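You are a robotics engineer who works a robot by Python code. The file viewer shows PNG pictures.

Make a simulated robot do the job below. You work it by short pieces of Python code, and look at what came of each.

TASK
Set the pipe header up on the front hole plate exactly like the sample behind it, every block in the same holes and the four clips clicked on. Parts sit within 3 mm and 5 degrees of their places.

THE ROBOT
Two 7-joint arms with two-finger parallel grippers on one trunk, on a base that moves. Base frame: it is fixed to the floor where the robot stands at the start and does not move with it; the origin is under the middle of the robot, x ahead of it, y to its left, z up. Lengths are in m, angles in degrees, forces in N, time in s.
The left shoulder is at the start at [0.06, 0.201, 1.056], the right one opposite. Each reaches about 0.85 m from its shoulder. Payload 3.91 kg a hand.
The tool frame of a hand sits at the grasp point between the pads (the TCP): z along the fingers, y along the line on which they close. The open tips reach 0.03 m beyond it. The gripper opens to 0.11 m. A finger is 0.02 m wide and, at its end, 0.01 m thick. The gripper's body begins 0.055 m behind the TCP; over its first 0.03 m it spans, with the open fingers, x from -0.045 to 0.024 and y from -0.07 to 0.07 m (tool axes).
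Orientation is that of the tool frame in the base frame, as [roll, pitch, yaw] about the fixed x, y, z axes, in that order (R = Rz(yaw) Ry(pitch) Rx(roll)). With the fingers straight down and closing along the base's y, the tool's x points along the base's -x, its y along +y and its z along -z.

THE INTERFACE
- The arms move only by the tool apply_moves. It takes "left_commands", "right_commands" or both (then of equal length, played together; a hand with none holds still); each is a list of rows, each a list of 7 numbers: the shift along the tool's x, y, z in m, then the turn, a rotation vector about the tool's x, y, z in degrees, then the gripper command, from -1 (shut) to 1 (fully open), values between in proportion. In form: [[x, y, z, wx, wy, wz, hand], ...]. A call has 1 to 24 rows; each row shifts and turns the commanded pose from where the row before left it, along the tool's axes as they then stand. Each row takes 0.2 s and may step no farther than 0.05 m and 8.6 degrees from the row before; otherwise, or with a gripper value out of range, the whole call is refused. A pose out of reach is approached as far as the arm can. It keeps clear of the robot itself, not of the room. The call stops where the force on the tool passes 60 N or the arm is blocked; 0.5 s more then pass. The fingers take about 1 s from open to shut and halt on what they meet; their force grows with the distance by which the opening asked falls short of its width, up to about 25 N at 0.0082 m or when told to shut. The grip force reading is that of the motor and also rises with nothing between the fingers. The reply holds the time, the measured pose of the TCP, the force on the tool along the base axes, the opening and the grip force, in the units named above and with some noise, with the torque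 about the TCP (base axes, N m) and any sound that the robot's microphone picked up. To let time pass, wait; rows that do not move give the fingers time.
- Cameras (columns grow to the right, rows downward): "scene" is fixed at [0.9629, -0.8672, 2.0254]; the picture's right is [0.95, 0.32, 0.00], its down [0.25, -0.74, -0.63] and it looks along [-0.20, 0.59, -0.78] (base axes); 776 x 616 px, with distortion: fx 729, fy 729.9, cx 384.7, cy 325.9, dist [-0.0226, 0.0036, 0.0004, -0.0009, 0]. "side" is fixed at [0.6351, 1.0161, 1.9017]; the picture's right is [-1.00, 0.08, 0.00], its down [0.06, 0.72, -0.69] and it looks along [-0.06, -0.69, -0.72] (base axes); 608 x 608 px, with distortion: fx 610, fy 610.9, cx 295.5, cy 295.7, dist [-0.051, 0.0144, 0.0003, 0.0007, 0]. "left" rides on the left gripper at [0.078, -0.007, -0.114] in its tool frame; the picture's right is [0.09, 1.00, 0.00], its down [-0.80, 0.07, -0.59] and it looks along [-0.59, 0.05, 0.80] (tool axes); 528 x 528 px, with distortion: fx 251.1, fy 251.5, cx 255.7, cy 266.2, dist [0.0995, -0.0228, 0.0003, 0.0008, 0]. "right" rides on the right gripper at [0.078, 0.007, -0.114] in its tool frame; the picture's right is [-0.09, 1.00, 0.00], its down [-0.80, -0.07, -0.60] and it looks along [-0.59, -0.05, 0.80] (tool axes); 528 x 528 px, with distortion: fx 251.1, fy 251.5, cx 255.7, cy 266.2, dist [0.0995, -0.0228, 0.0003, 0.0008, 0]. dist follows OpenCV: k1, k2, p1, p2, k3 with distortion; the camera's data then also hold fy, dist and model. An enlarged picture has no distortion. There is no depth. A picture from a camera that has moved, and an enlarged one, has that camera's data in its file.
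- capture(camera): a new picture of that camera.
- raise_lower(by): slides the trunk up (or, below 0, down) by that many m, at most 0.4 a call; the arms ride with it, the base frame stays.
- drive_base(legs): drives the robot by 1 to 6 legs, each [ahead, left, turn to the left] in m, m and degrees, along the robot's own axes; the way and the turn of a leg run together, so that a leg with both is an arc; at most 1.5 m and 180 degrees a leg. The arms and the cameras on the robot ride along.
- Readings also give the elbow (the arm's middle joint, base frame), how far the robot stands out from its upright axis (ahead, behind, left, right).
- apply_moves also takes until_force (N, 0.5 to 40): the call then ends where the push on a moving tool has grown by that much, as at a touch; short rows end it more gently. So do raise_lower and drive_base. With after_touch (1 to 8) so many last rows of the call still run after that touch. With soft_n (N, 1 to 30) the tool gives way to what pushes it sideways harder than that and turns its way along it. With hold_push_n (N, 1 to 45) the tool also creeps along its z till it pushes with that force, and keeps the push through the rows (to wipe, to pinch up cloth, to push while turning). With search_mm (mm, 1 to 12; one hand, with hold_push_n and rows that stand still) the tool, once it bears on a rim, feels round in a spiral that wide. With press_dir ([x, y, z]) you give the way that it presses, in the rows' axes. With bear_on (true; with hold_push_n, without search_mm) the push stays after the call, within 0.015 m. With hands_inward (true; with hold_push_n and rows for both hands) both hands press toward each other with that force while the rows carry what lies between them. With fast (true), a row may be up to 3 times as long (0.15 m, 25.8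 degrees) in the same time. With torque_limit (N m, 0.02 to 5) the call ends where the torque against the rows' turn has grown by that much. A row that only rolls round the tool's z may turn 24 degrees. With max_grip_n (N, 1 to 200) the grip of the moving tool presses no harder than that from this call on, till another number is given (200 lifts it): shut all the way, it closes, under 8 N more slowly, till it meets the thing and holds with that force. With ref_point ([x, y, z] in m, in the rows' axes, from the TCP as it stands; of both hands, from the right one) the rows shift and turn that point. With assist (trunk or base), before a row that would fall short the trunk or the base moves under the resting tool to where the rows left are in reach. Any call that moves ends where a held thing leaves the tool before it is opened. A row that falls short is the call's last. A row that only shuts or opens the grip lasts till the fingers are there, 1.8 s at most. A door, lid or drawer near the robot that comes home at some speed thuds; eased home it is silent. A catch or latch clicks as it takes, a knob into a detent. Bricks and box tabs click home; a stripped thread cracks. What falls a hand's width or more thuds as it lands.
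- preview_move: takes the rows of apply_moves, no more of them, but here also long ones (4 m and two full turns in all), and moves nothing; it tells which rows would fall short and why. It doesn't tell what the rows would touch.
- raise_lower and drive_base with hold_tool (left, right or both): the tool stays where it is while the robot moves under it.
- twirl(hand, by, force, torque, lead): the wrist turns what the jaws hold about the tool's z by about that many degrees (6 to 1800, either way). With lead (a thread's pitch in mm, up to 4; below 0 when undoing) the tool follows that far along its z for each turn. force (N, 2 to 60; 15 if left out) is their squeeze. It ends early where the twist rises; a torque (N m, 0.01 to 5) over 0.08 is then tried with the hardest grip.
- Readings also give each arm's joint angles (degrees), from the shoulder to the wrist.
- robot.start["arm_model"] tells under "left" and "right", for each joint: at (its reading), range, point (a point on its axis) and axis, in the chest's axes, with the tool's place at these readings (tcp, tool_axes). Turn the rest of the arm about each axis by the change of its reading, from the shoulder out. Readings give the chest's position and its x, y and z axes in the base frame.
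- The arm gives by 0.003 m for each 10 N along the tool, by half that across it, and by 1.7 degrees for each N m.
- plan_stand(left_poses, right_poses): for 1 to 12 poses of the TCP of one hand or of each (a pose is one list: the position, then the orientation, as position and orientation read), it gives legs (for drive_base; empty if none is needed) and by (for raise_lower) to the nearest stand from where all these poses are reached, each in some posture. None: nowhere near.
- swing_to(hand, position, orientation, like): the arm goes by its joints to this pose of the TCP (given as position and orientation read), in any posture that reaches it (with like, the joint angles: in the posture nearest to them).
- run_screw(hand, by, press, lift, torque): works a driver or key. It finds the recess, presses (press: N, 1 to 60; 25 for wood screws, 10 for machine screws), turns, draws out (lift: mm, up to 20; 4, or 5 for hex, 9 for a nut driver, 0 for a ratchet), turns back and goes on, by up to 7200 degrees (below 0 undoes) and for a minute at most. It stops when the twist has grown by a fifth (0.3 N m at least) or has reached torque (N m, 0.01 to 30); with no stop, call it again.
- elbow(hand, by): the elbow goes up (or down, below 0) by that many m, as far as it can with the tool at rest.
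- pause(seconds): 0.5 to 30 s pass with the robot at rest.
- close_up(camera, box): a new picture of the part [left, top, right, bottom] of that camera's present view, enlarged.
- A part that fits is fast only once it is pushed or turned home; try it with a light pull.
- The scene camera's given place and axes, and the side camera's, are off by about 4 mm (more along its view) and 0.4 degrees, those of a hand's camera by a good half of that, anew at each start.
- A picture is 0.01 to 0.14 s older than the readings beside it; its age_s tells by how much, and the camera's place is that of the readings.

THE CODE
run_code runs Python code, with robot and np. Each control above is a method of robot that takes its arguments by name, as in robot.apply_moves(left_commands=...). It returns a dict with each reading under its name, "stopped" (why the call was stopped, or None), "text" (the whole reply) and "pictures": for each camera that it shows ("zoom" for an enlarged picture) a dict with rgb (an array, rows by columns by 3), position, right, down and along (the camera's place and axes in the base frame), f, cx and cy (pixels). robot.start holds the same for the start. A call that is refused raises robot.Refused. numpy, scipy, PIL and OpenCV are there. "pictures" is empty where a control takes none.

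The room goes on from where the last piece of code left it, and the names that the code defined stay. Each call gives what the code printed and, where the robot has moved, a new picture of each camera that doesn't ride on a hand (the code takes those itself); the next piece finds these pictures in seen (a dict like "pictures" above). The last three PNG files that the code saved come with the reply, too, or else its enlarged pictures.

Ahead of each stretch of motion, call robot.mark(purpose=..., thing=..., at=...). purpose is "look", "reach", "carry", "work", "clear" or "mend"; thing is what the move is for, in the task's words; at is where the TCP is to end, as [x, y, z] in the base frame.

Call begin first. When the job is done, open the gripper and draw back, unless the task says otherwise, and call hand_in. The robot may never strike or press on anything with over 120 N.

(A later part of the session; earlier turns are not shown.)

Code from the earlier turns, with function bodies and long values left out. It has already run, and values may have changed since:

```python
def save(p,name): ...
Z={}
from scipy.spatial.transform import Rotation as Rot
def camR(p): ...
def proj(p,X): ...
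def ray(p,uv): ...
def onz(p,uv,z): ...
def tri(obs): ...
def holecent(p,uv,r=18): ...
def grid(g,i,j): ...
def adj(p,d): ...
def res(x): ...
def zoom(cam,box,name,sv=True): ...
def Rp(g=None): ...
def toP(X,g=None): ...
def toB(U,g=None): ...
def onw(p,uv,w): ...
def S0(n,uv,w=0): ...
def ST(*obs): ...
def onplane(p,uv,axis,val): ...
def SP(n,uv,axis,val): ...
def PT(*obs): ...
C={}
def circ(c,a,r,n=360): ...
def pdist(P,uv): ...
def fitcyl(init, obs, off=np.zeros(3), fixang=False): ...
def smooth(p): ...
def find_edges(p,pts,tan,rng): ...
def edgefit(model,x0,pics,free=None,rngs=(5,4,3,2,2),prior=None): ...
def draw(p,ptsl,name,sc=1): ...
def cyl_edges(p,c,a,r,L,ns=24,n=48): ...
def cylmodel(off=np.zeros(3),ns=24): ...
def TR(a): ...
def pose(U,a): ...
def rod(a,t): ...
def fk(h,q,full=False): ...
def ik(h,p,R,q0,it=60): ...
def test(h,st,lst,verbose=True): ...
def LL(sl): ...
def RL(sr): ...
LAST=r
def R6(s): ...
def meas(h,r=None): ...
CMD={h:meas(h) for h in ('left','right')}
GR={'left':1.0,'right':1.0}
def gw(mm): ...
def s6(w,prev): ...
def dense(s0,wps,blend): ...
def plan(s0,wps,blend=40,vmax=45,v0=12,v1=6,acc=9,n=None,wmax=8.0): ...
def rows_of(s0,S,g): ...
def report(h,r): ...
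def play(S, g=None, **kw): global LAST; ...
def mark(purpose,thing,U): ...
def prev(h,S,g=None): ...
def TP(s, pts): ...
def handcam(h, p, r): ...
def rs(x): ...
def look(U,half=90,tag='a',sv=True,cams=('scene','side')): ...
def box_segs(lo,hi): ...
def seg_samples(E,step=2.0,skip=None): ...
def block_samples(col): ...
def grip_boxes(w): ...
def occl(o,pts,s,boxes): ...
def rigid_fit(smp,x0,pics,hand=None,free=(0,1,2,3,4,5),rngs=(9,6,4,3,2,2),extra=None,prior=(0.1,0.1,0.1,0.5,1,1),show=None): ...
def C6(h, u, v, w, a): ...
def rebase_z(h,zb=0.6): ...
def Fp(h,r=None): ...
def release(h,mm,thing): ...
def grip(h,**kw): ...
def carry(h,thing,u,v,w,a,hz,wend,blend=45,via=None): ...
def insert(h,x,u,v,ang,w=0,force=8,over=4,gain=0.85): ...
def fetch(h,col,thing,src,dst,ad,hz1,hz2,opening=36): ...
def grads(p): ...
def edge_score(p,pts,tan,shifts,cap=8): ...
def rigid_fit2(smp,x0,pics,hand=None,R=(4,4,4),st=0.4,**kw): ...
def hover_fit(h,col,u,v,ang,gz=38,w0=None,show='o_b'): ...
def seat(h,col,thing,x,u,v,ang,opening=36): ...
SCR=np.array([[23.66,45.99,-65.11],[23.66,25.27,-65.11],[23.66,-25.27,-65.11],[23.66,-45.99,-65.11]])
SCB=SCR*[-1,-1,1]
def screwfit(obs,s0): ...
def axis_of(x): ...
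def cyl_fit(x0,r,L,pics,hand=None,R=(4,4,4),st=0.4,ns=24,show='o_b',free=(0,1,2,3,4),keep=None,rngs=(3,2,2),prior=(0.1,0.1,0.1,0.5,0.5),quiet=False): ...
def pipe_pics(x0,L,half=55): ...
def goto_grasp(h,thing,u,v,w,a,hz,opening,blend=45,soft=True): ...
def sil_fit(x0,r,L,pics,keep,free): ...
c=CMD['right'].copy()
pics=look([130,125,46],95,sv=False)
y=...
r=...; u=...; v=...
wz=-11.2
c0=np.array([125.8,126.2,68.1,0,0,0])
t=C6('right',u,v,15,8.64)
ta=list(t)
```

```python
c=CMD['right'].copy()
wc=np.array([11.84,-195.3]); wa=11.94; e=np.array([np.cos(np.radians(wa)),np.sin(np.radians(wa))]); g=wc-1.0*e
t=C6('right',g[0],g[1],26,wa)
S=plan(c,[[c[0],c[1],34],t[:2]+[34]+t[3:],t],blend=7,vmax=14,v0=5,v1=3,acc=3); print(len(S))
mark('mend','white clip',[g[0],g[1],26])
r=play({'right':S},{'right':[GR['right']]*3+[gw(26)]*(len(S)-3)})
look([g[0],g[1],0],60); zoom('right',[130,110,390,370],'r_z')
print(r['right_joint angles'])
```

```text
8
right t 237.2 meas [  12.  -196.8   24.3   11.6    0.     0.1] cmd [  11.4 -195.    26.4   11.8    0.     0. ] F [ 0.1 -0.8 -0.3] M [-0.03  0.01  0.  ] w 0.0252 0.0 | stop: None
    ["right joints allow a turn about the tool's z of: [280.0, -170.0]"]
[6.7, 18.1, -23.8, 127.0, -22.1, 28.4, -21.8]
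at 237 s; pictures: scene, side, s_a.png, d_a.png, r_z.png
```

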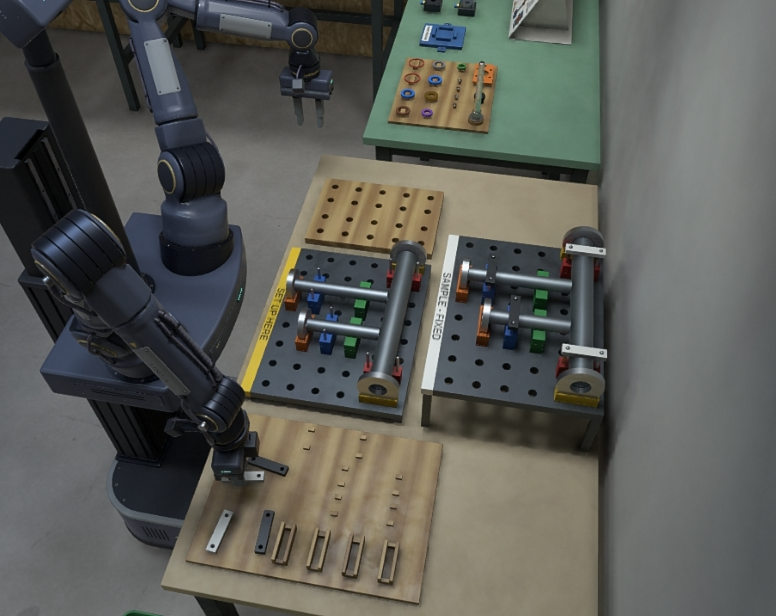

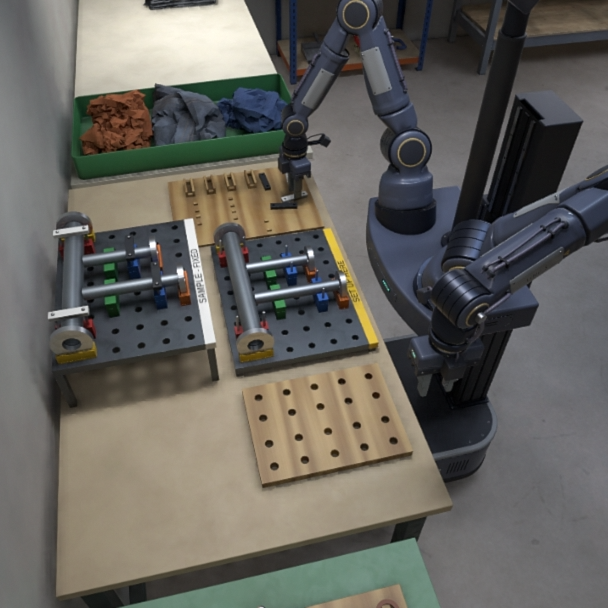

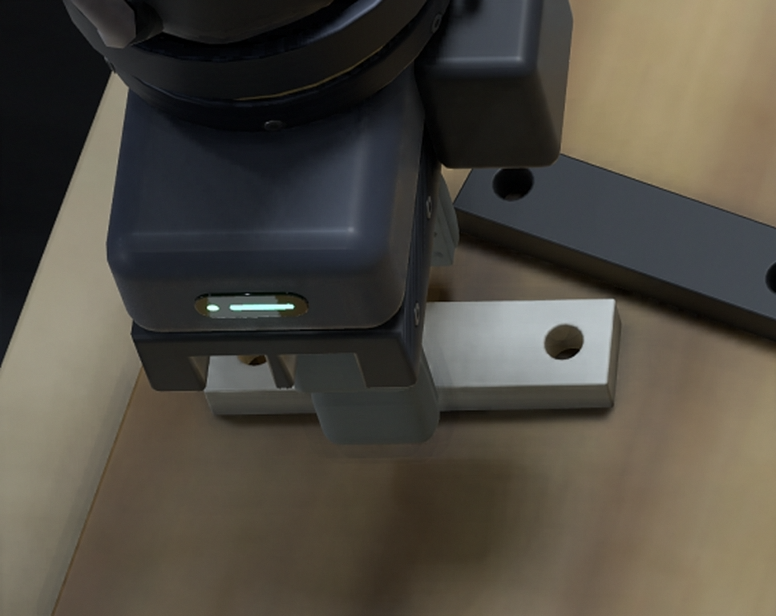

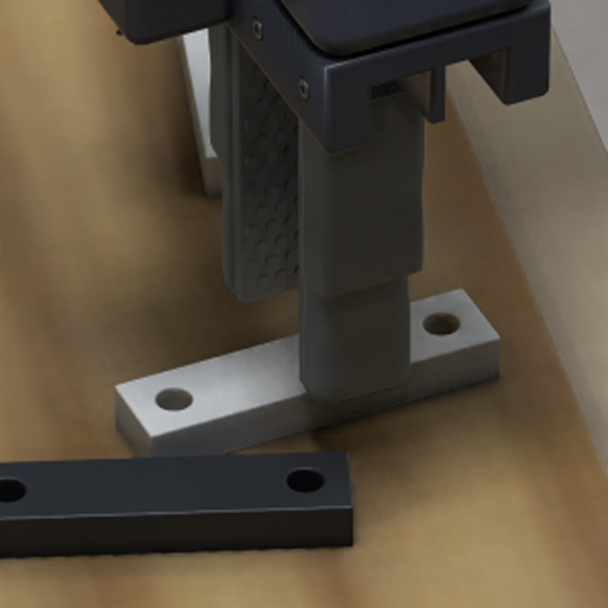

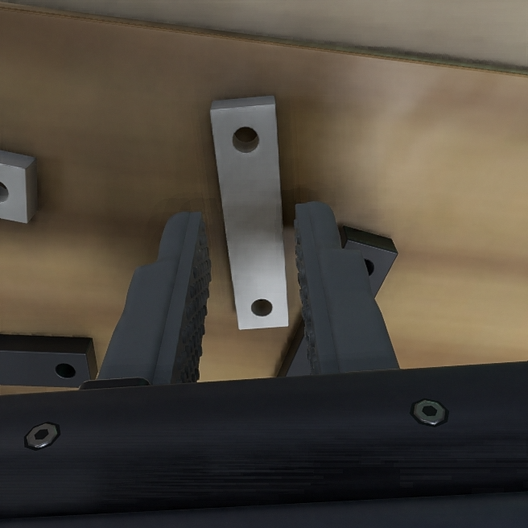

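```python
sR,e=screwfit([('s_a',SCB[:2],[(418,314),(428,207)]),('d_a',SCB[2:],[(258,29),(304,89)])],CMD['right']); print(np.round(sR,2),e,np.round(meas('right'),1))
print(onw(Z['s_a'],(563,341),wz),onw(Z['d_a'],(174,399),wz),onw(Z['d_a'],(441,323),wz))
def to_tool(p,r,h='right'):
    # camera of picture p expressed in the tool frame of reading r (mm)
    Rt=Rot.from_euler('xyz',r[h+'_orientation'],degrees=True).as_matrix(); pt=np.array(r[h+'_position'])
    return Rt.T@(np.array(p['position'])-pt)*1000, camR(p)@Rt
HE=to_tool(Z['r_z'],LAST); print(HE); print(to_tool(robot.start['pictures']['right'],robot.start))
def hray(p,uv,HE):
    d=np.array([(uv[0]-p['cx'])/p['f'],(uv[1]-p['cy'])/p['f'],1.]); d=HE[1].T@d; return d/np.linalg.norm(d)
def clip_in_tool(p,uv1,uv2,HE):
    d1,d2=hray(p,uv1,HE),hray(p,uv2,HE); o=HE[0]; a=d1/d1[2]; b=d2/d2[2]; h=58/np.linalg.norm(a-b)
    P1=o+a*h;P2=o+b*h; return (P1+P2)/2,np.degrees(np.arctan2((P1-P2)[1],(P1-P2)[0]))
h1=holecent(Z['r_z'],(246,139),20); h2=holecent(Z['r_z'],(261,307),15); print(h1,h2)
print(clip_in_tool(Z['r_z'],(245.5,139.5),(261.5,307.5),HE))
print('expected',(np.array([11.84,-195.3,wz])-sR[:3])@(Rp().T@R6(sR)))
```

```text
[  10.48 -196.81   24.39   11.97    0.      0.  ] [-0.6 -0.2  0.6  0.2 -0.6  0.1  0.6 -0.1  0.   0. ] [  12.  -196.8   24.3   11.6    0.     0.1]
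[  40.8449 -189.6571  -11.2   ] [  40.4455 -189.665   -11.2   ] [ -16.3841 -201.4411  -11.2   ]
(array([  76.1685,    7.7798, -115.1866]), array([[-0.089 ,  0.996 ,  0.0016],
       [-0.8026, -0.0707, -0.5923],
       [-0.5898, -0.054 ,  0.8058]]))
(array([  76.5872,    6.9333, -114.0665]), array([[-0.0892,  0.996 ,  0.0014],
       [-0.8005, -0.0708, -0.5951],
       [-0.5926, -0.0542,  0.8037]]))
(array([245.2527, 138.9026]), (24.375844955444336, 25.417400360107422), 0.9778225806451613) (array([261.1732, 307.1286]), (16.563983917236328, 20.516706466674805), 0.9851576994434137)
(array([ 0.5196,  0.2907, 31.8715]), np.float64(0.310253040911937))
expected [-1.6487  1.1968 35.5883]
at 237 s; pictures: none, as the robot has not moved
```

```python
c=CMD['right'].copy(); c[0]+=0.8; c[1]+=1.1
mark('reach','white clip',[11.5,-195.6,11])
r=play({'right':[c+[0,0,-d,0,0,0] for d in (2.5,6.5,10.5,13.2)]},until_force=3)
if not r['stopped']:
    r=grip('right')
look([12,-195,0],60); zoom('right',[130,110,390,370],'r_z')
```

```text
right t 238.7 meas [  13.6 -193.7   11.2   11.5    0.     0. ] cmd [  12.2 -193.9   13.2   11.8    0.     0. ] F [-0.3  0.3  0.5] M [-0.01 -0.01 -0.01] w 0.0252 0.2 | stop: None
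    ["right joints allow a turn about the tool's z of: [280.0, -180.0]"]
right t 239.4 meas [  13.3 -193.6   10.8   12.2    0.2   -0.1] cmd [  12.2 -193.9   13.2   11.8    0.     0. ] F [-0.2  0.  -0.3] M [ 0.02 -0.    0.04] w 0.0174 25.5 | stop: None
    ["right joints allow a turn about the tool's z of: [280.0, -180.0]"]
at 239 s; pictures: scene, side, s_a.png, d_a.png, r_z.png
```

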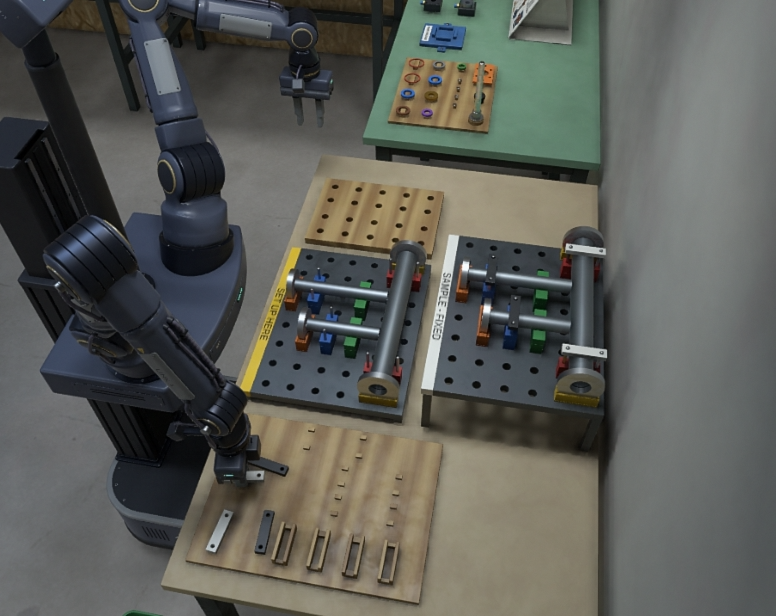

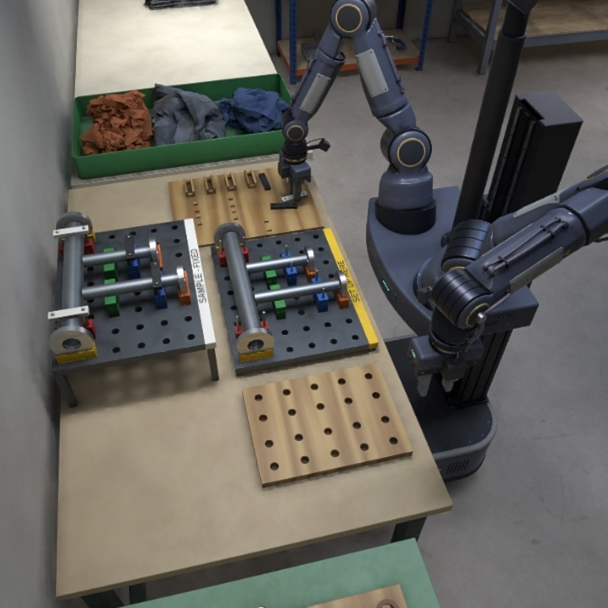

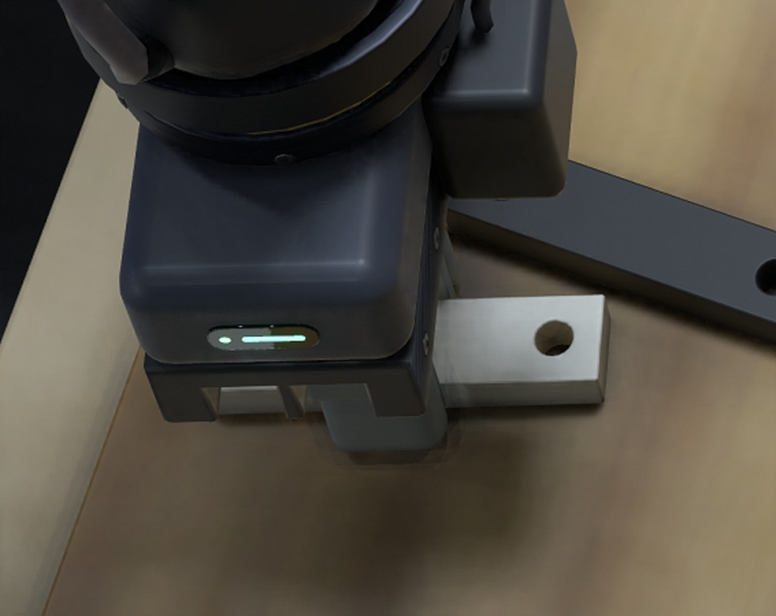

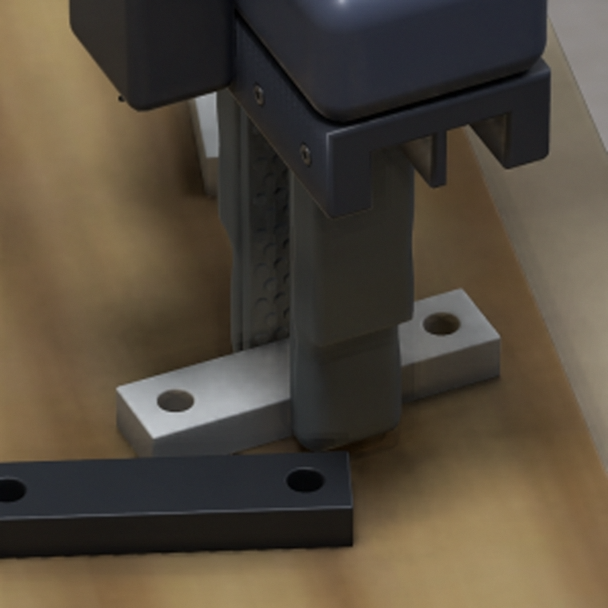

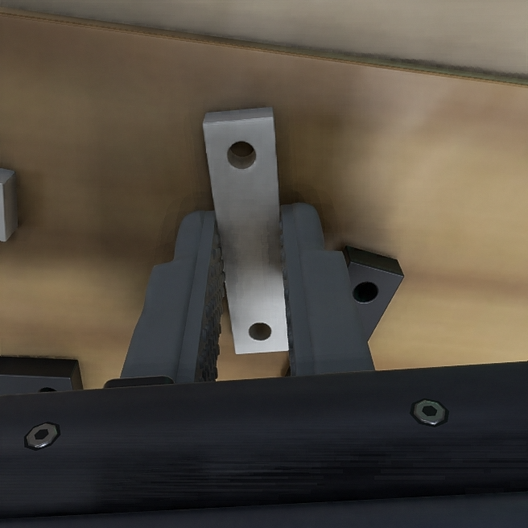

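```python
def slow_path(h,wps,blend=40,tail=(14,10,7,4,2,1)):
    # flowing path whose last stretch, straight down, is slow
    t=np.array(wps[-1],float); ta=t.copy(); ta[2]+=sum(tail)
    S=plan(CMD[h],list(wps[:-1])+[list(ta)],blend=blend,vmax=38,wmax=7,v0=6,v1=14,acc=6)
    z=ta[2]-np.cumsum(tail)
    return np.vstack([S]+[np.r_[t[:2],zz,t[3:]] for zz in z])
def clip_samples():
    P,T,N1,N2=seg_samples(box_segs([-38,-9,0],[38,9,10]),1.5)
    th=np.linspace(0,2*np.pi,24,endpoint=False); up=np.tile([0,0,1.],(24,1))
    for s in (-29,29):
        P=np.vstack([P,np.c_[s+4*np.cos(th),4*np.sin(th),10+0*th]]); T=np.vstack([T,np.c_[-np.sin(th),np.cos(th),0*th]]); N1=np.vstack([N1,up]); N2=np.vstack([N2,up])
    return P,T,N1,N2
def clip_fit(u,v,w,ang,show='o_b',hand=True,R=(4,4,4)):
    pics=look([u,v,w+5],58,sv=False)
    hs=(np.array([u,v,w+32.2,ang,0,0.]),18) if hand else None
    x,e,n=rigid_fit2(clip_samples(),[u,v,w,ang,0,0],pics,hand=hs,R=R,show=show); print('fit',np.round(x,2),round(e,2),n); return x
c=CMD['right']; t=C6('right',224.6,49.7,122,0)
S=slow_path('right',[[c[0],c[1],175],t[:2]+[175]+t[3:],t],blend=[60,30]); print(len(S)); print(np.round(S[:,:4]))
mark('carry','white clip',[224.6,49.7,99]); r=play({'right':S})
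x=clip_fit(224.6,49.7,89,0)
zoom('right',[130,110,390,370],'r_z')
```

```text
22
[[  12. -194.   22.   12.]
 [  12. -194.   37.   12.]
 [  12. -194.   58.   12.]
 [  12. -194.   84.   12.]
 [  12. -194.  117.   12.]
 [  18. -187.  153.   11.]
 [  38. -164.  173.   10.]
 [  63. -136.  175.    9.]
 [  88. -107.  175.    8.]
 [ 113.  -79.  175.    6.]
 [ 137.  -50.  175.    5.]
 [ 162.  -22.  175.    3.]
 [ 185.    4.  175.    2.]
 [ 204.   26.  175.    1.]
 [ 219.   43.  172.    0.]
 [ 225.   50.  160.   -0.]
 [ 225.   50.  146.   -0.]
 [ 225.   50.  136.   -0.]
 [ 225.   50.  129.   -0.]
 [ 225.   50.  125.   -0.]
 [ 225.   50.  123.   -0.]
 [ 225.   50.  122.   -0.]]
right t 244.2 meas [227.3  49.5 122.2  -0.    0.3   0.3] cmd [225.1  50.2 122.4  -0.2   0.    0. ] F [-0.1  0.2 -0.2] M [-0.02  0.02  0.01] w 0.0169 25.1 | stop: None
    ["right joints allow a turn about the tool's z of: [200.0, -220.0]"]
  search best [ 1.2 -0.4  0.4] second [1.2 3.6 4. ] ratio 0.85
fit [225.56  49.13  89.39  -0.2   -0.02   0.31] 0.51 287
at 244 s; pictures: scene, side, o_b0.png, o_b1.png, r_z.png
```

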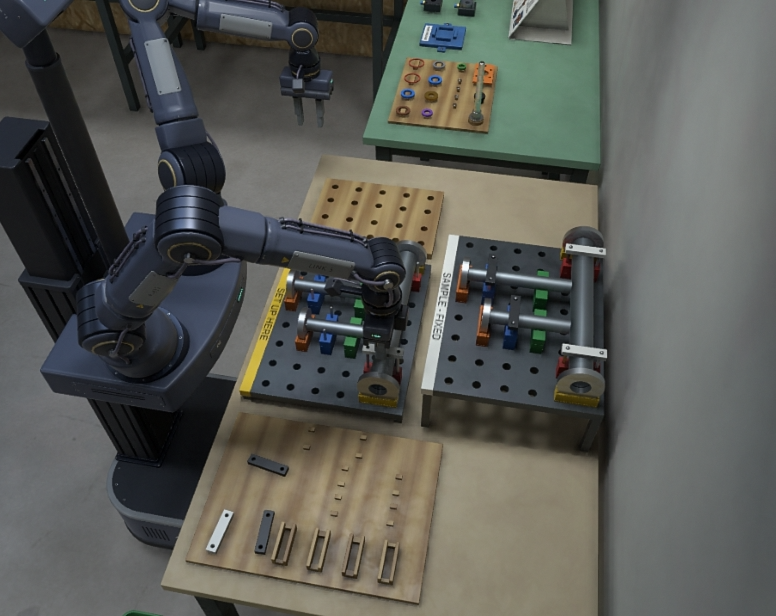

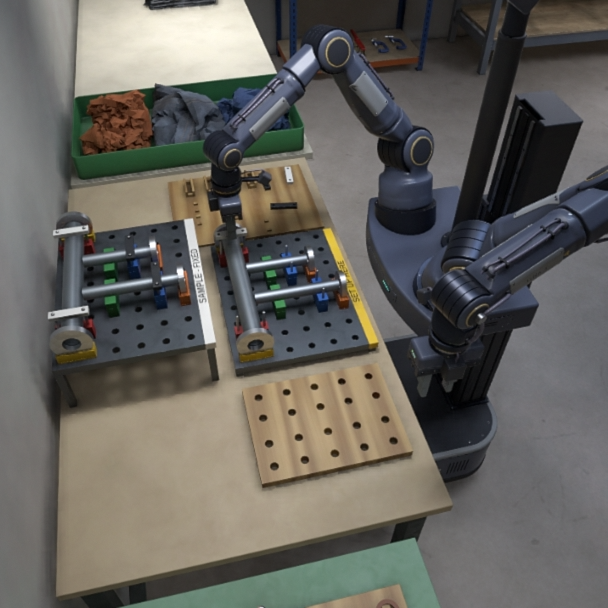

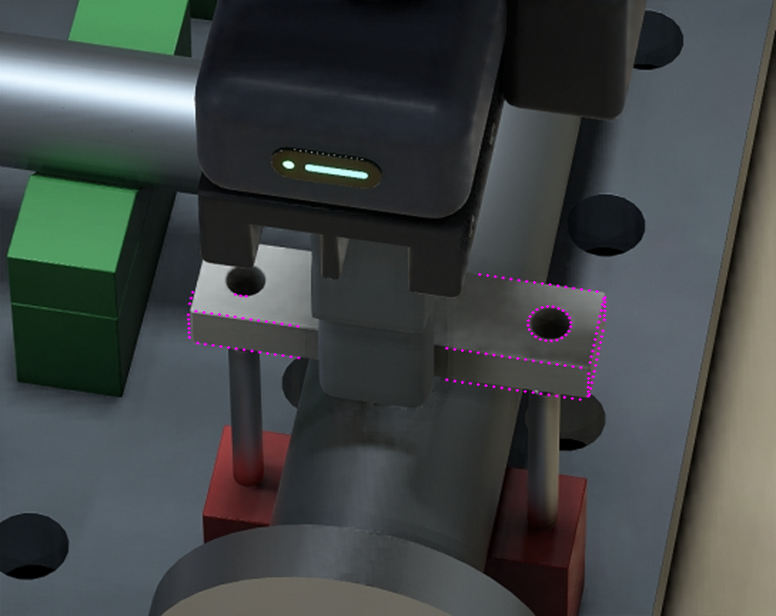

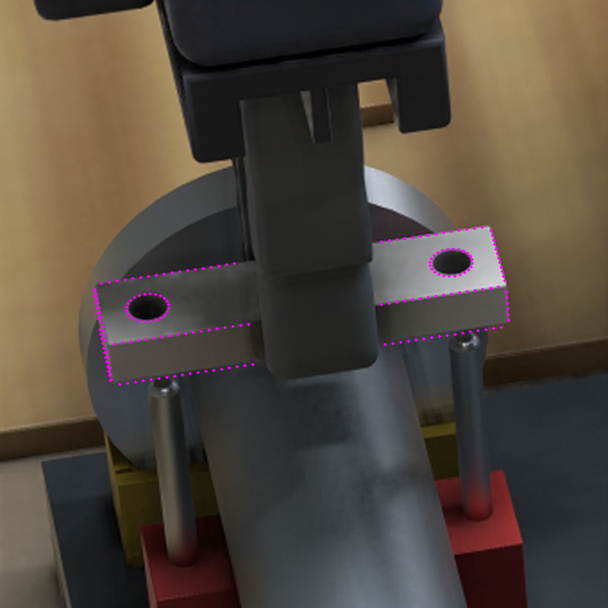

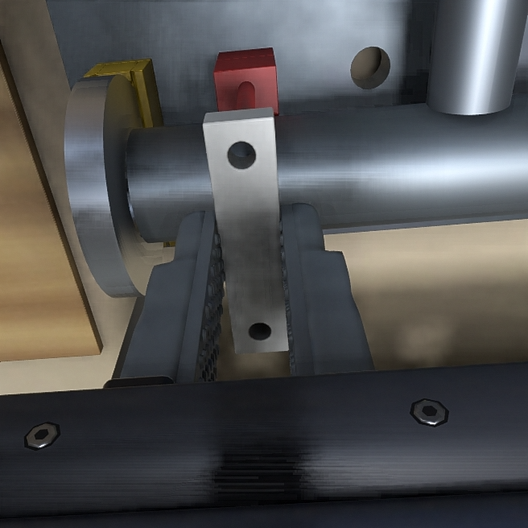

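```python
pics=look([224.6,49.7,20],58,sv=False)
b,e,n=rigid_fit2(block_samples('red'),[224.6,49.7,0,90,0,0],pics,R=(1.2,1.2,0.4),free=(0,1,3),hand=(np.array([225,50,122,0,0,0.]),18)); print(np.round(b,2))
print(onw(Z['d_a'],(0,0),80)*0)
c=CMD['right'].copy(); c[0]+=0.9*(224.7-x[0]); c[1]+=0.9*(49.8-x[1]); c[3]+=0.2
mark('work','white clip',[224.6,49.7,99])
r=play({'right':[c+[0,0,-d,0,0,0] for d in (2,5,8,11,14,17,20,22,24,25.5)]},until_force=6)
zz=meas('right')[2]
y=clip_fit(224.7,49.7,zz-32.5,0,show='o_c')
```

```text
search best [0.  0.  0.4] second [ 0.  -1.2 -0.4] ratio 0.85
[224.62  49.83   0.4   90.15   0.     0.  ]
[0. 0. 0.]
right t 246.8 meas [225.6  50.3  99.2  -0.    0.4   0.3] cmd [224.3  50.8  96.9   0.1   0.    0. ] F [ 0.1  1.2 -0.5] M [0.   0.03 0.02] w 0.0169 24.6 | stop: stopped in row 10 (right hand): the force on the tool changed by as much as was asked; the commanded pose now lies on the row's line, as far along as the tool got
    ["right joints allow a turn about the tool's z of: [200.0, -220.0]", 'heard: snap', "stopped in row 10 (right hand): the force on the tool changed by as much as was asked; the commanded pose now lies on the row's line, as far along as the tool got"]
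  search best [-0.  -0.   0.4] second [-0.  4.  4.] ratio 0.78
fit [224.51  49.77  67.09  -0.17   0.21   0.17] 0.5 292
at 247 s; pictures: scene, side, o_c0.png, o_c1.png
```

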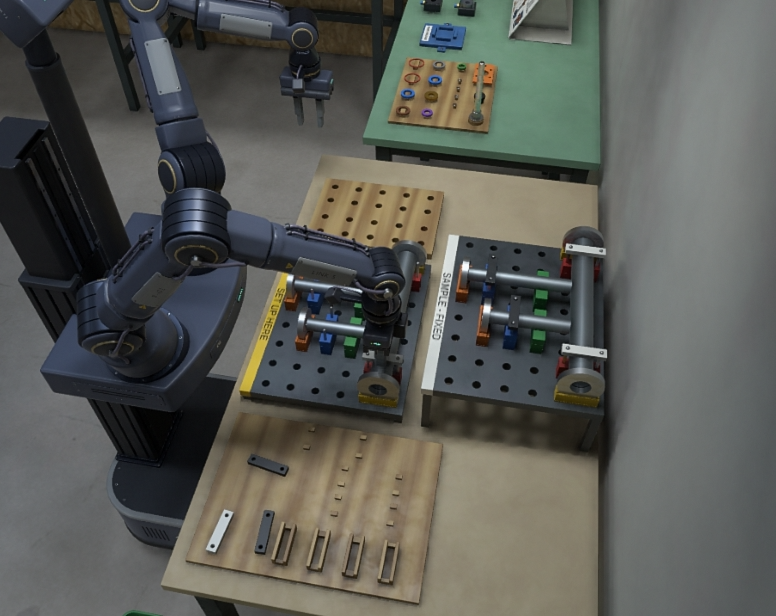

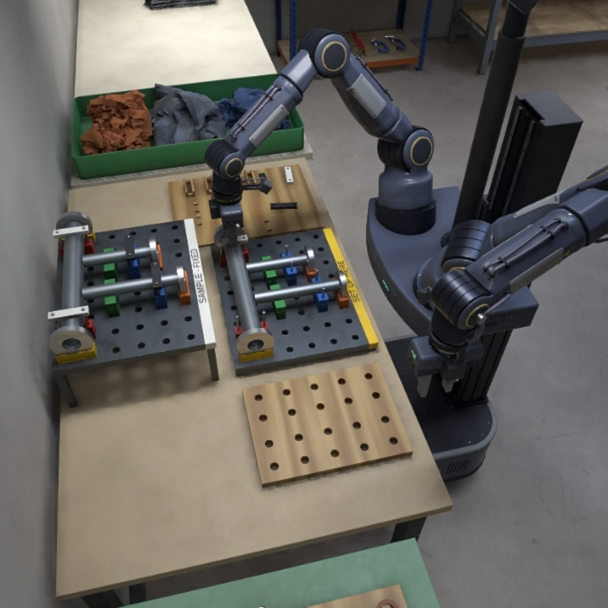

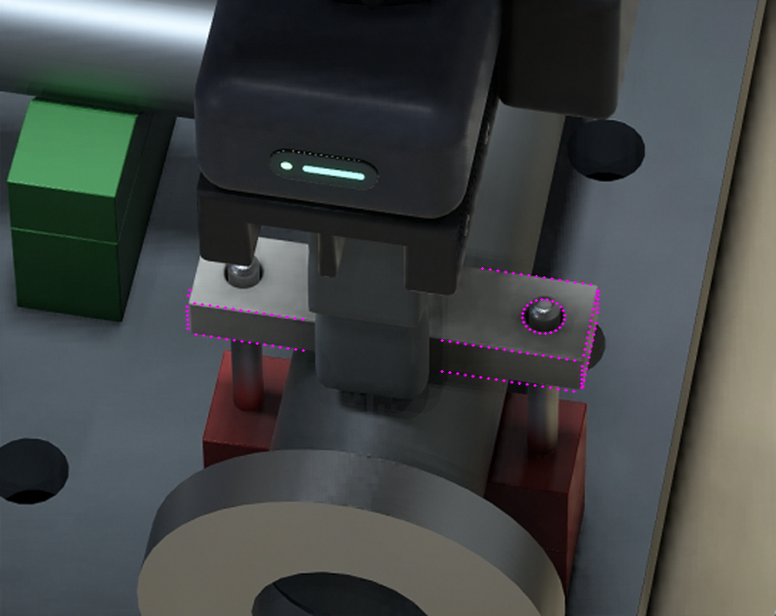

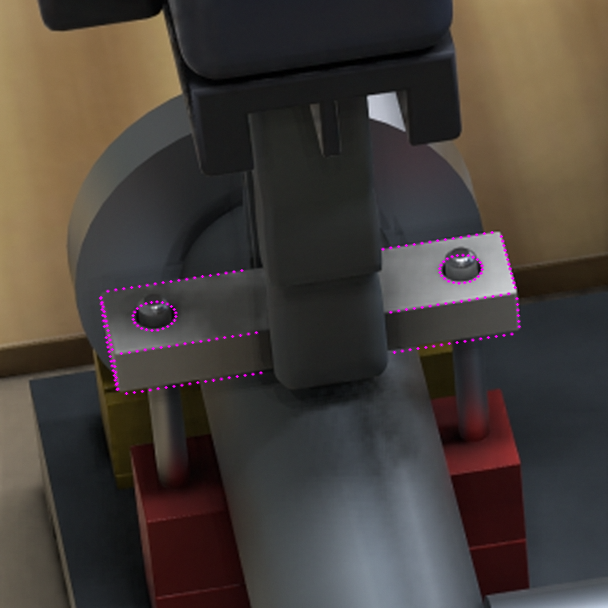

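```python
CMD['right'][2]=122.4-(89.39-67.09)
def pull(h,d,lim):
    c=CMD[h].copy()
    return play({h:[c+[0,0,z,0,0,0] for z in (d*0.5,d,d,d,d)]},until_force=lim)
r=pull('right',1.4,4.5)
y=clip_fit(224.7,49.7,67,0,show=None,R=(1.6,1.6,2.4))
```

```text
right t 248.1 meas [225.5  50.2  99.2  -0.    0.4   0.3] cmd [224.3  50.8 101.5   0.1   0.    0. ] F [-0.3  1.2 -1.4] M [0.03 0.06 0.02] w 0.0169 25.0 | stop: stopped in row 4 (right hand): the force on the tool changed by as much as was asked; the commanded pose now lies on the row's line, as far along as the tool got
    ["right joints allow a turn about the tool's z of: [200.0, -220.0]", "stopped in row 4 (right hand): the force on the tool changed by as much as was asked; the commanded pose now lies on the row's line, as far along as the tool got"]
  search best [-0.  -0.   0.4] second [-0.   1.6  1.6] ratio 0.76
fit [224.51  49.65  67.07  -0.07   0.04   0.22] 0.52 303
at 248 s; pictures: scene, side, 346_zoom.png, 347_zoom.png
```

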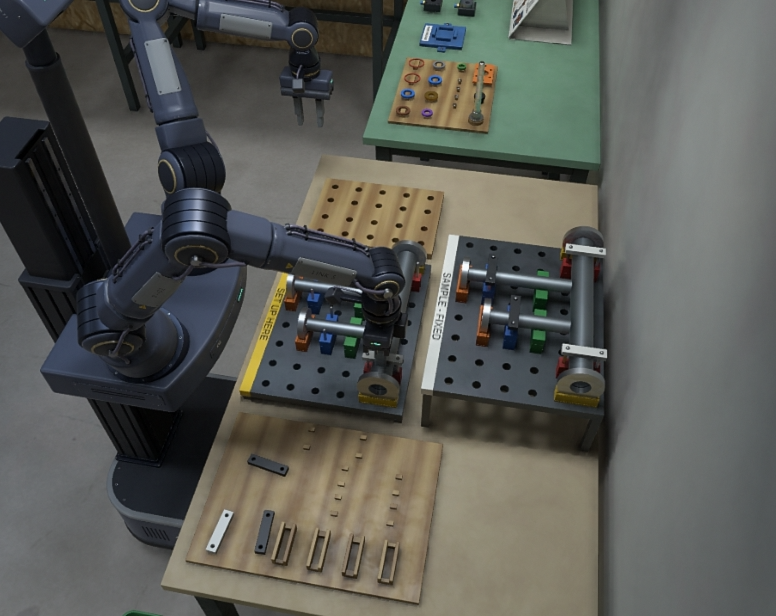

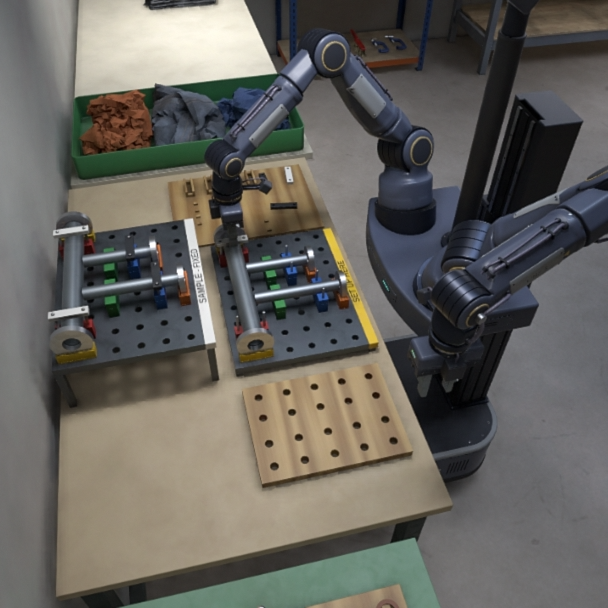

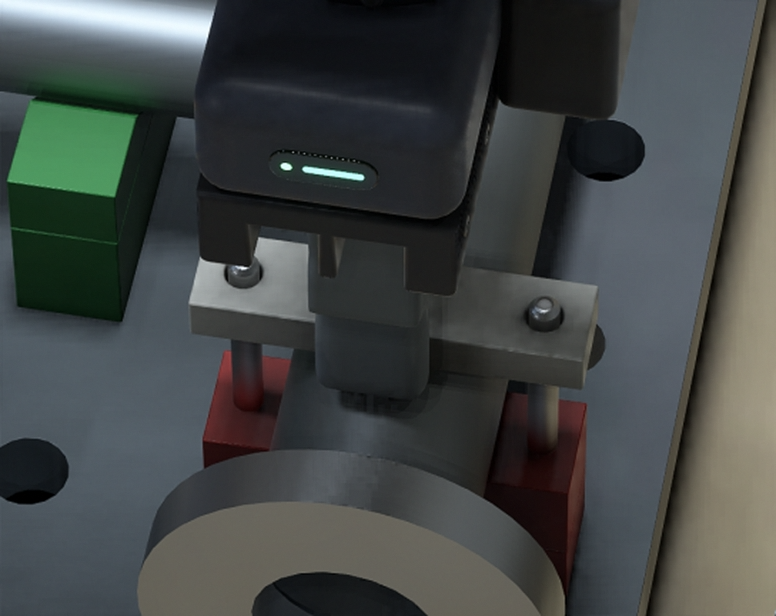

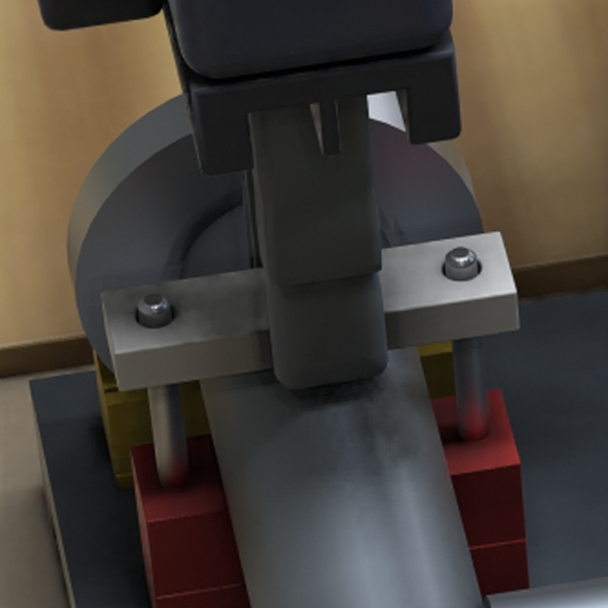

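```python
CMD['right'][2]=100.0
release('right',30,'white clip')
def hover_clip(thing,u,v,a,opening,hz=170):
    c=CMD['right']; t=C6('right',u,v,32,a)
    S=slow_path('right',[[c[0],c[1],hz],t[:2]+[hz-30]+t[3:],t],blend=[30,45],tail=(14,10,6,3,1)); print(len(S))
    mark('reach',thing,[u,v,11]); r=play({'right':S},{'right':[GR['right']]*4+[gw(opening)]*(len(S)-4)})
    look([u,v,20],75); zoom('right',[130,110,390,370],'r_z'); return r
r=hover_clip('white clip',4.14,-302.3,84.0,30)
```

```text
right t 248.6 meas [225.7  49.2 101.   -0.    0.4   0.3] cmd [224.3  50.8 100.    0.1   0.    0. ] F [ 0.5 -0.1 -0.2] M [-0.03  0.01 -0.02] w 0.0299 0.1 | stop: None
    ["right joints allow a turn about the tool's z of: [200.0, -220.0]"]
24
right t 254.1 meas [   4.5 -304.7   30.8   83.8   -0.2    0.2] cmd [   4.6 -301.8   32.4   83.8    0.     0. ] F [-0.2  0.3  0. ] M [ 0.01 -0.01  0.  ] w 0.0299 0.1 | stop: None
    ["right joints allow a turn about the tool's z of: [360.0, -70.0]"]
at 254 s; pictures: scene, side, s_a.png, d_a.png, r_z.png
```

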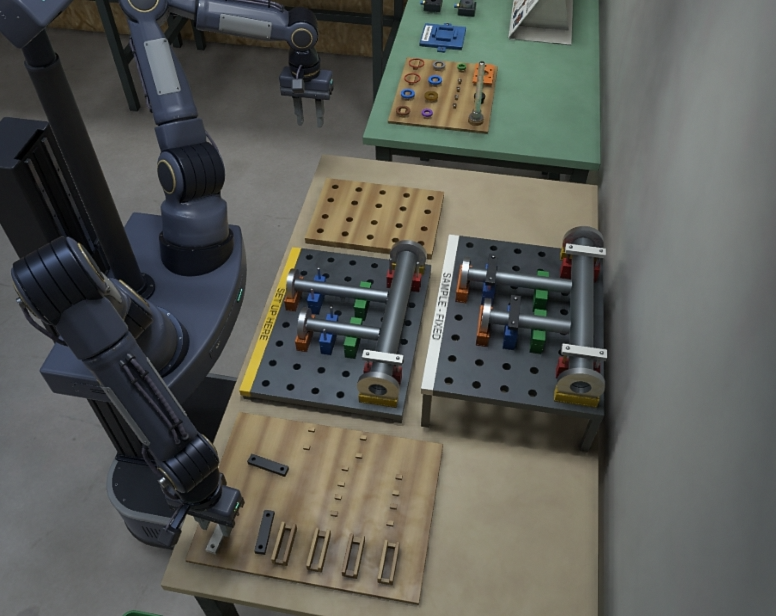

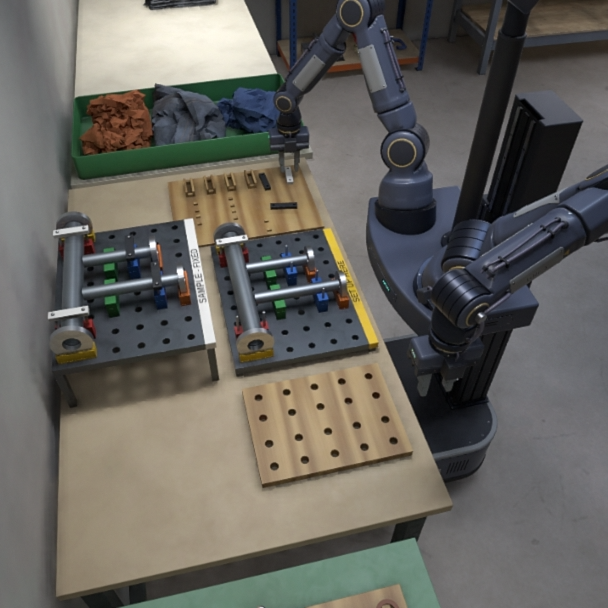

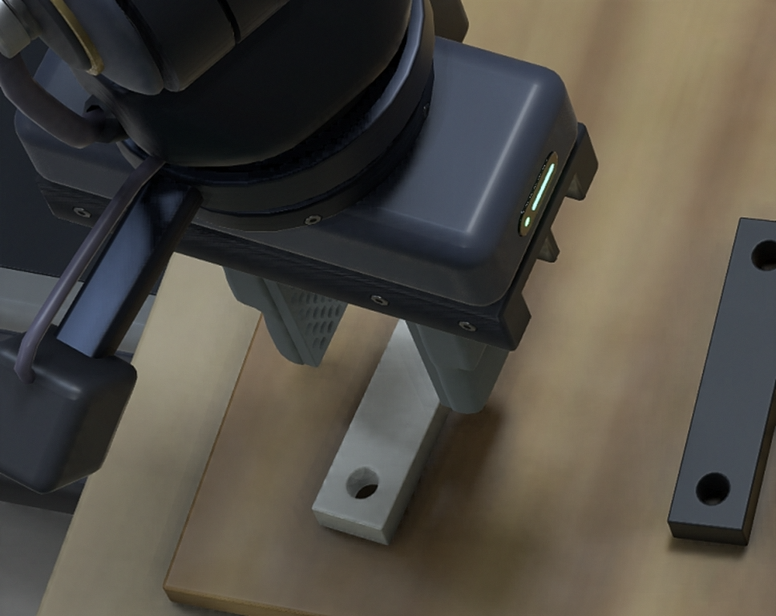

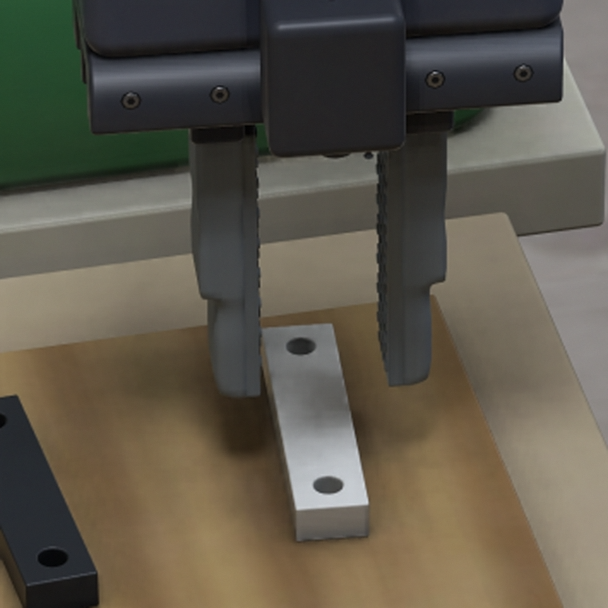

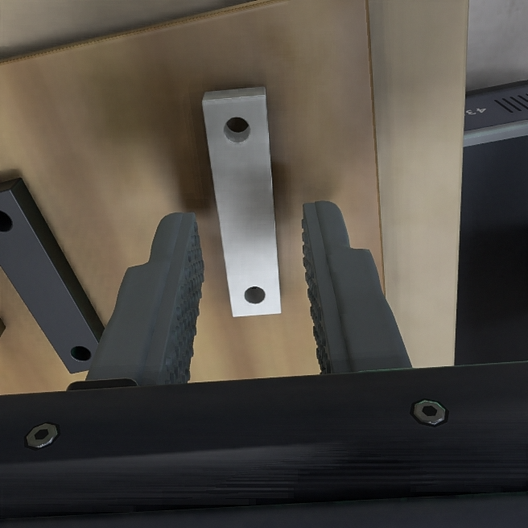

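```python
sR,e=screwfit([('s_a',SCR,[(82,212),None,(379,301),(467,326)]),('d_a',SCB,[(131,100),(219,94),(435,79),(523,73)])],CMD['right']); print(np.round(sR,2),e)
def down_grip(sR,u,v,a,wt=11.0):
    c=CMD['right'].copy(); c[0]+=0.8*(u-sR[0]); c[1]+=0.8*(v-sR[1]); D=sR[2]-wt
    r=play({'right':[c+[0,0,-d,0,0,0] for d in (3,D*0.4,D*0.65,D*0.87,D)]},until_force=3)
    if r['stopped']: print('touched early'); return r
    return grip('right')
if np.abs(e).max()<2.5:
    r=down_grip(sR,4.14,-302.3,84.0)
    zoom('right',[130,110,390,370],'r_z')
```

```text
[   2.78 -303.23   30.96   83.91   -0.05    0.03] [-1.8  0.9 -0.4 -1.2 -0.4 -0.6 -1.2  0.4 -0.4  0.3 -0.6  0.3 -0.4  0.2 -0.4  0.2]
right t 255.4 meas [   6.3 -301.7    9.    83.8   -0.3    0.2] cmd [   5.7 -301.1   12.4   83.8    0.     0. ] F [-0.4 -0.   0.8] M [ 0.02  0.02 -0.01] w 0.0299 0.1 | stop: None
    ["right joints allow a turn about the tool's z of: [360.0, -90.0]"]
right t 256.4 meas [   6.  -302.     8.6   83.8   -0.2    0.2] cmd [   5.7 -301.1   12.4   83.8    0.     0. ] F [0.7 0.4 0.2] M [ 0.02 -0.01  0.01] w 0.0169 25.0 | stop: None
    ["right joints allow a turn about the tool's z of: [360.0, -90.0]"]
at 256 s; pictures: scene, side, r_z.png
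```

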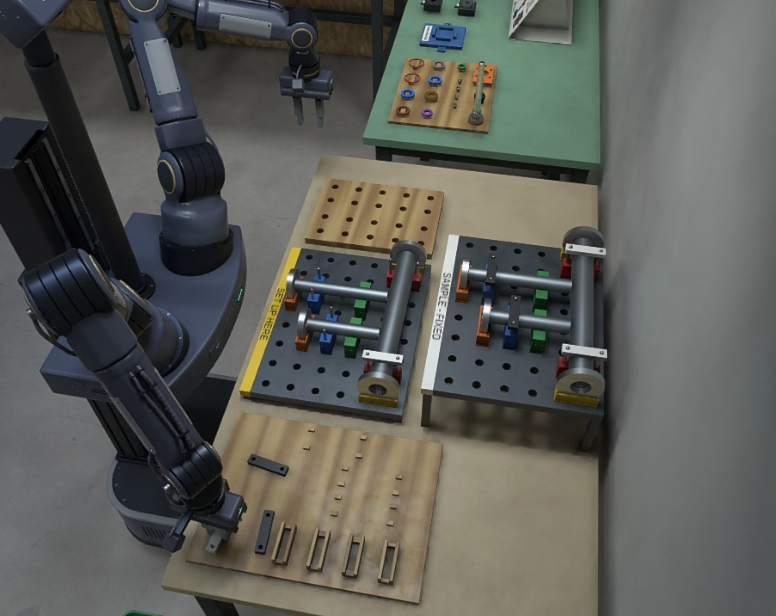

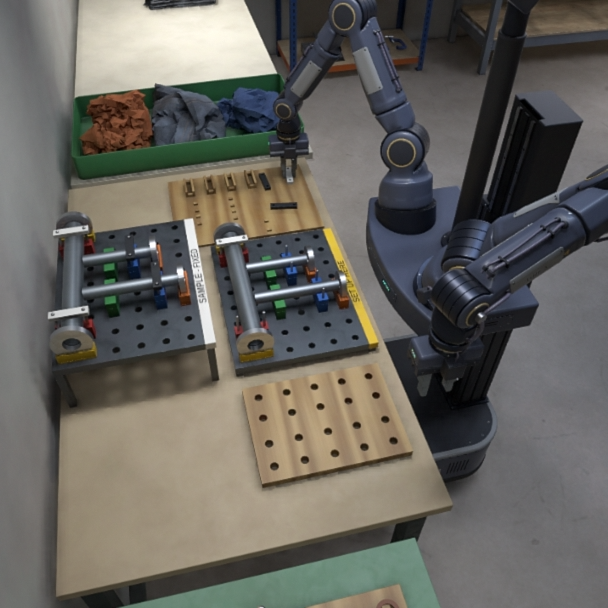

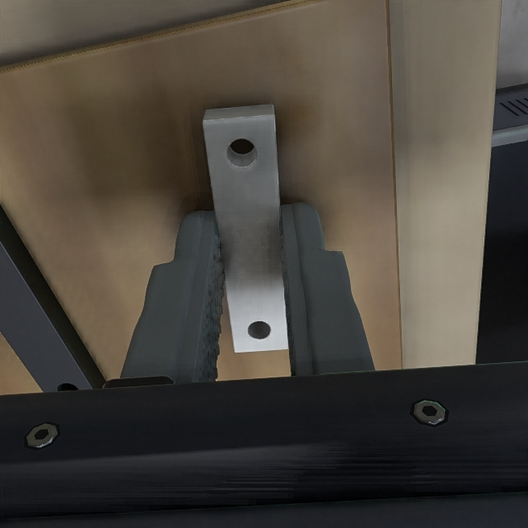

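```python
print(clip_in_tool(Z['r_z'],(242,152.5),(259,330),HE),clip_in_tool(Z['r_z'],(241.5,155),(260,331.5),HE))
def carry_clip(thing,u,v,a,wh,wend,hz=172):
    c=CMD['right']; t=np.array(C6('right',u,v,wh,a)); ta=t.copy(); ta[2]=hz-22
    S=plan(c,[[c[0],c[1],hz],list(t[:2])+[hz]+list(t[3:]),list(ta)],blend=[70,20],vmax=44,wmax=7.5,v0=7,v1=8,acc=7)
    D=ta[2]-t[2]; tail=[np.r_[t[:2],ta[2]-D*f,t[3:]] for f in (0.3,0.6,0.82,0.95,1)]
    print(len(S)); mark('carry',thing,[u,v,wend])
    if len(S)+5<=24: return play({'right':np.vstack([S]+tail)})
    r=play({'right':S})
    if r['stopped']: return r
    return play({'right':tail})
r=carry_clip('white clip',224.2,299.9,0,121,98)
x=clip_fit(224.7,299.7,89.5,0)
pics=look([224.7,299.7,20],58,sv=False)
b,e,n=rigid_fit2(block_samples('red'),[224.7,299.7,0,90,0,0],pics,R=(1.2,1.2,0.4),free=(0,1,3),hand=(np.array([225,300,122,0,0,0.]),18)); print(np.round(b,2))
```

```text
(array([ 1.7829, -0.3734, 17.7146]), np.float64(0.5856158192721009)) (array([ 1.1471, -0.3367, 17.7102]), np.float64(0.12548838964199246))
23
right t 261.8 meas [225.8 300.8 152.2   0.1   0.1   0.2] cmd [224.7 300.4 150.   -0.2   0.    0. ] F [-0.2 -0.2 -0.8] M [0.05 0.01 0.01] w 0.0172 24.6 | stop: None
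    ["right joints allow a turn about the tool's z of: [140.0, -230.0]"]
right t 263.1 meas [225.9 300.  121.6   0.1   0.1   0.2] cmd [224.7 300.4 121.4  -0.2   0.    0. ] F [ 0.5 -0.5  0.6] M [-0.   -0.01  0.01] w 0.0172 25.0 | stop: None
    ["right joints allow a turn about the tool's z of: [140.0, -230.0]"]
  search best [-0.  -0.4  1.2] second [-0.4  3.6 -3.2] ratio 0.72
fit [224.71 299.02  90.51   0.04   0.51  -0.23] 0.69 336
  search best [0.  0.4 0. ] second [ 0.  -1.2  0. ] ratio 0.75
[224.72 299.86   0.    90.03   0.     0.  ]
at 263 s; pictures: scene, side, o_b0.png, o_b1.png
```

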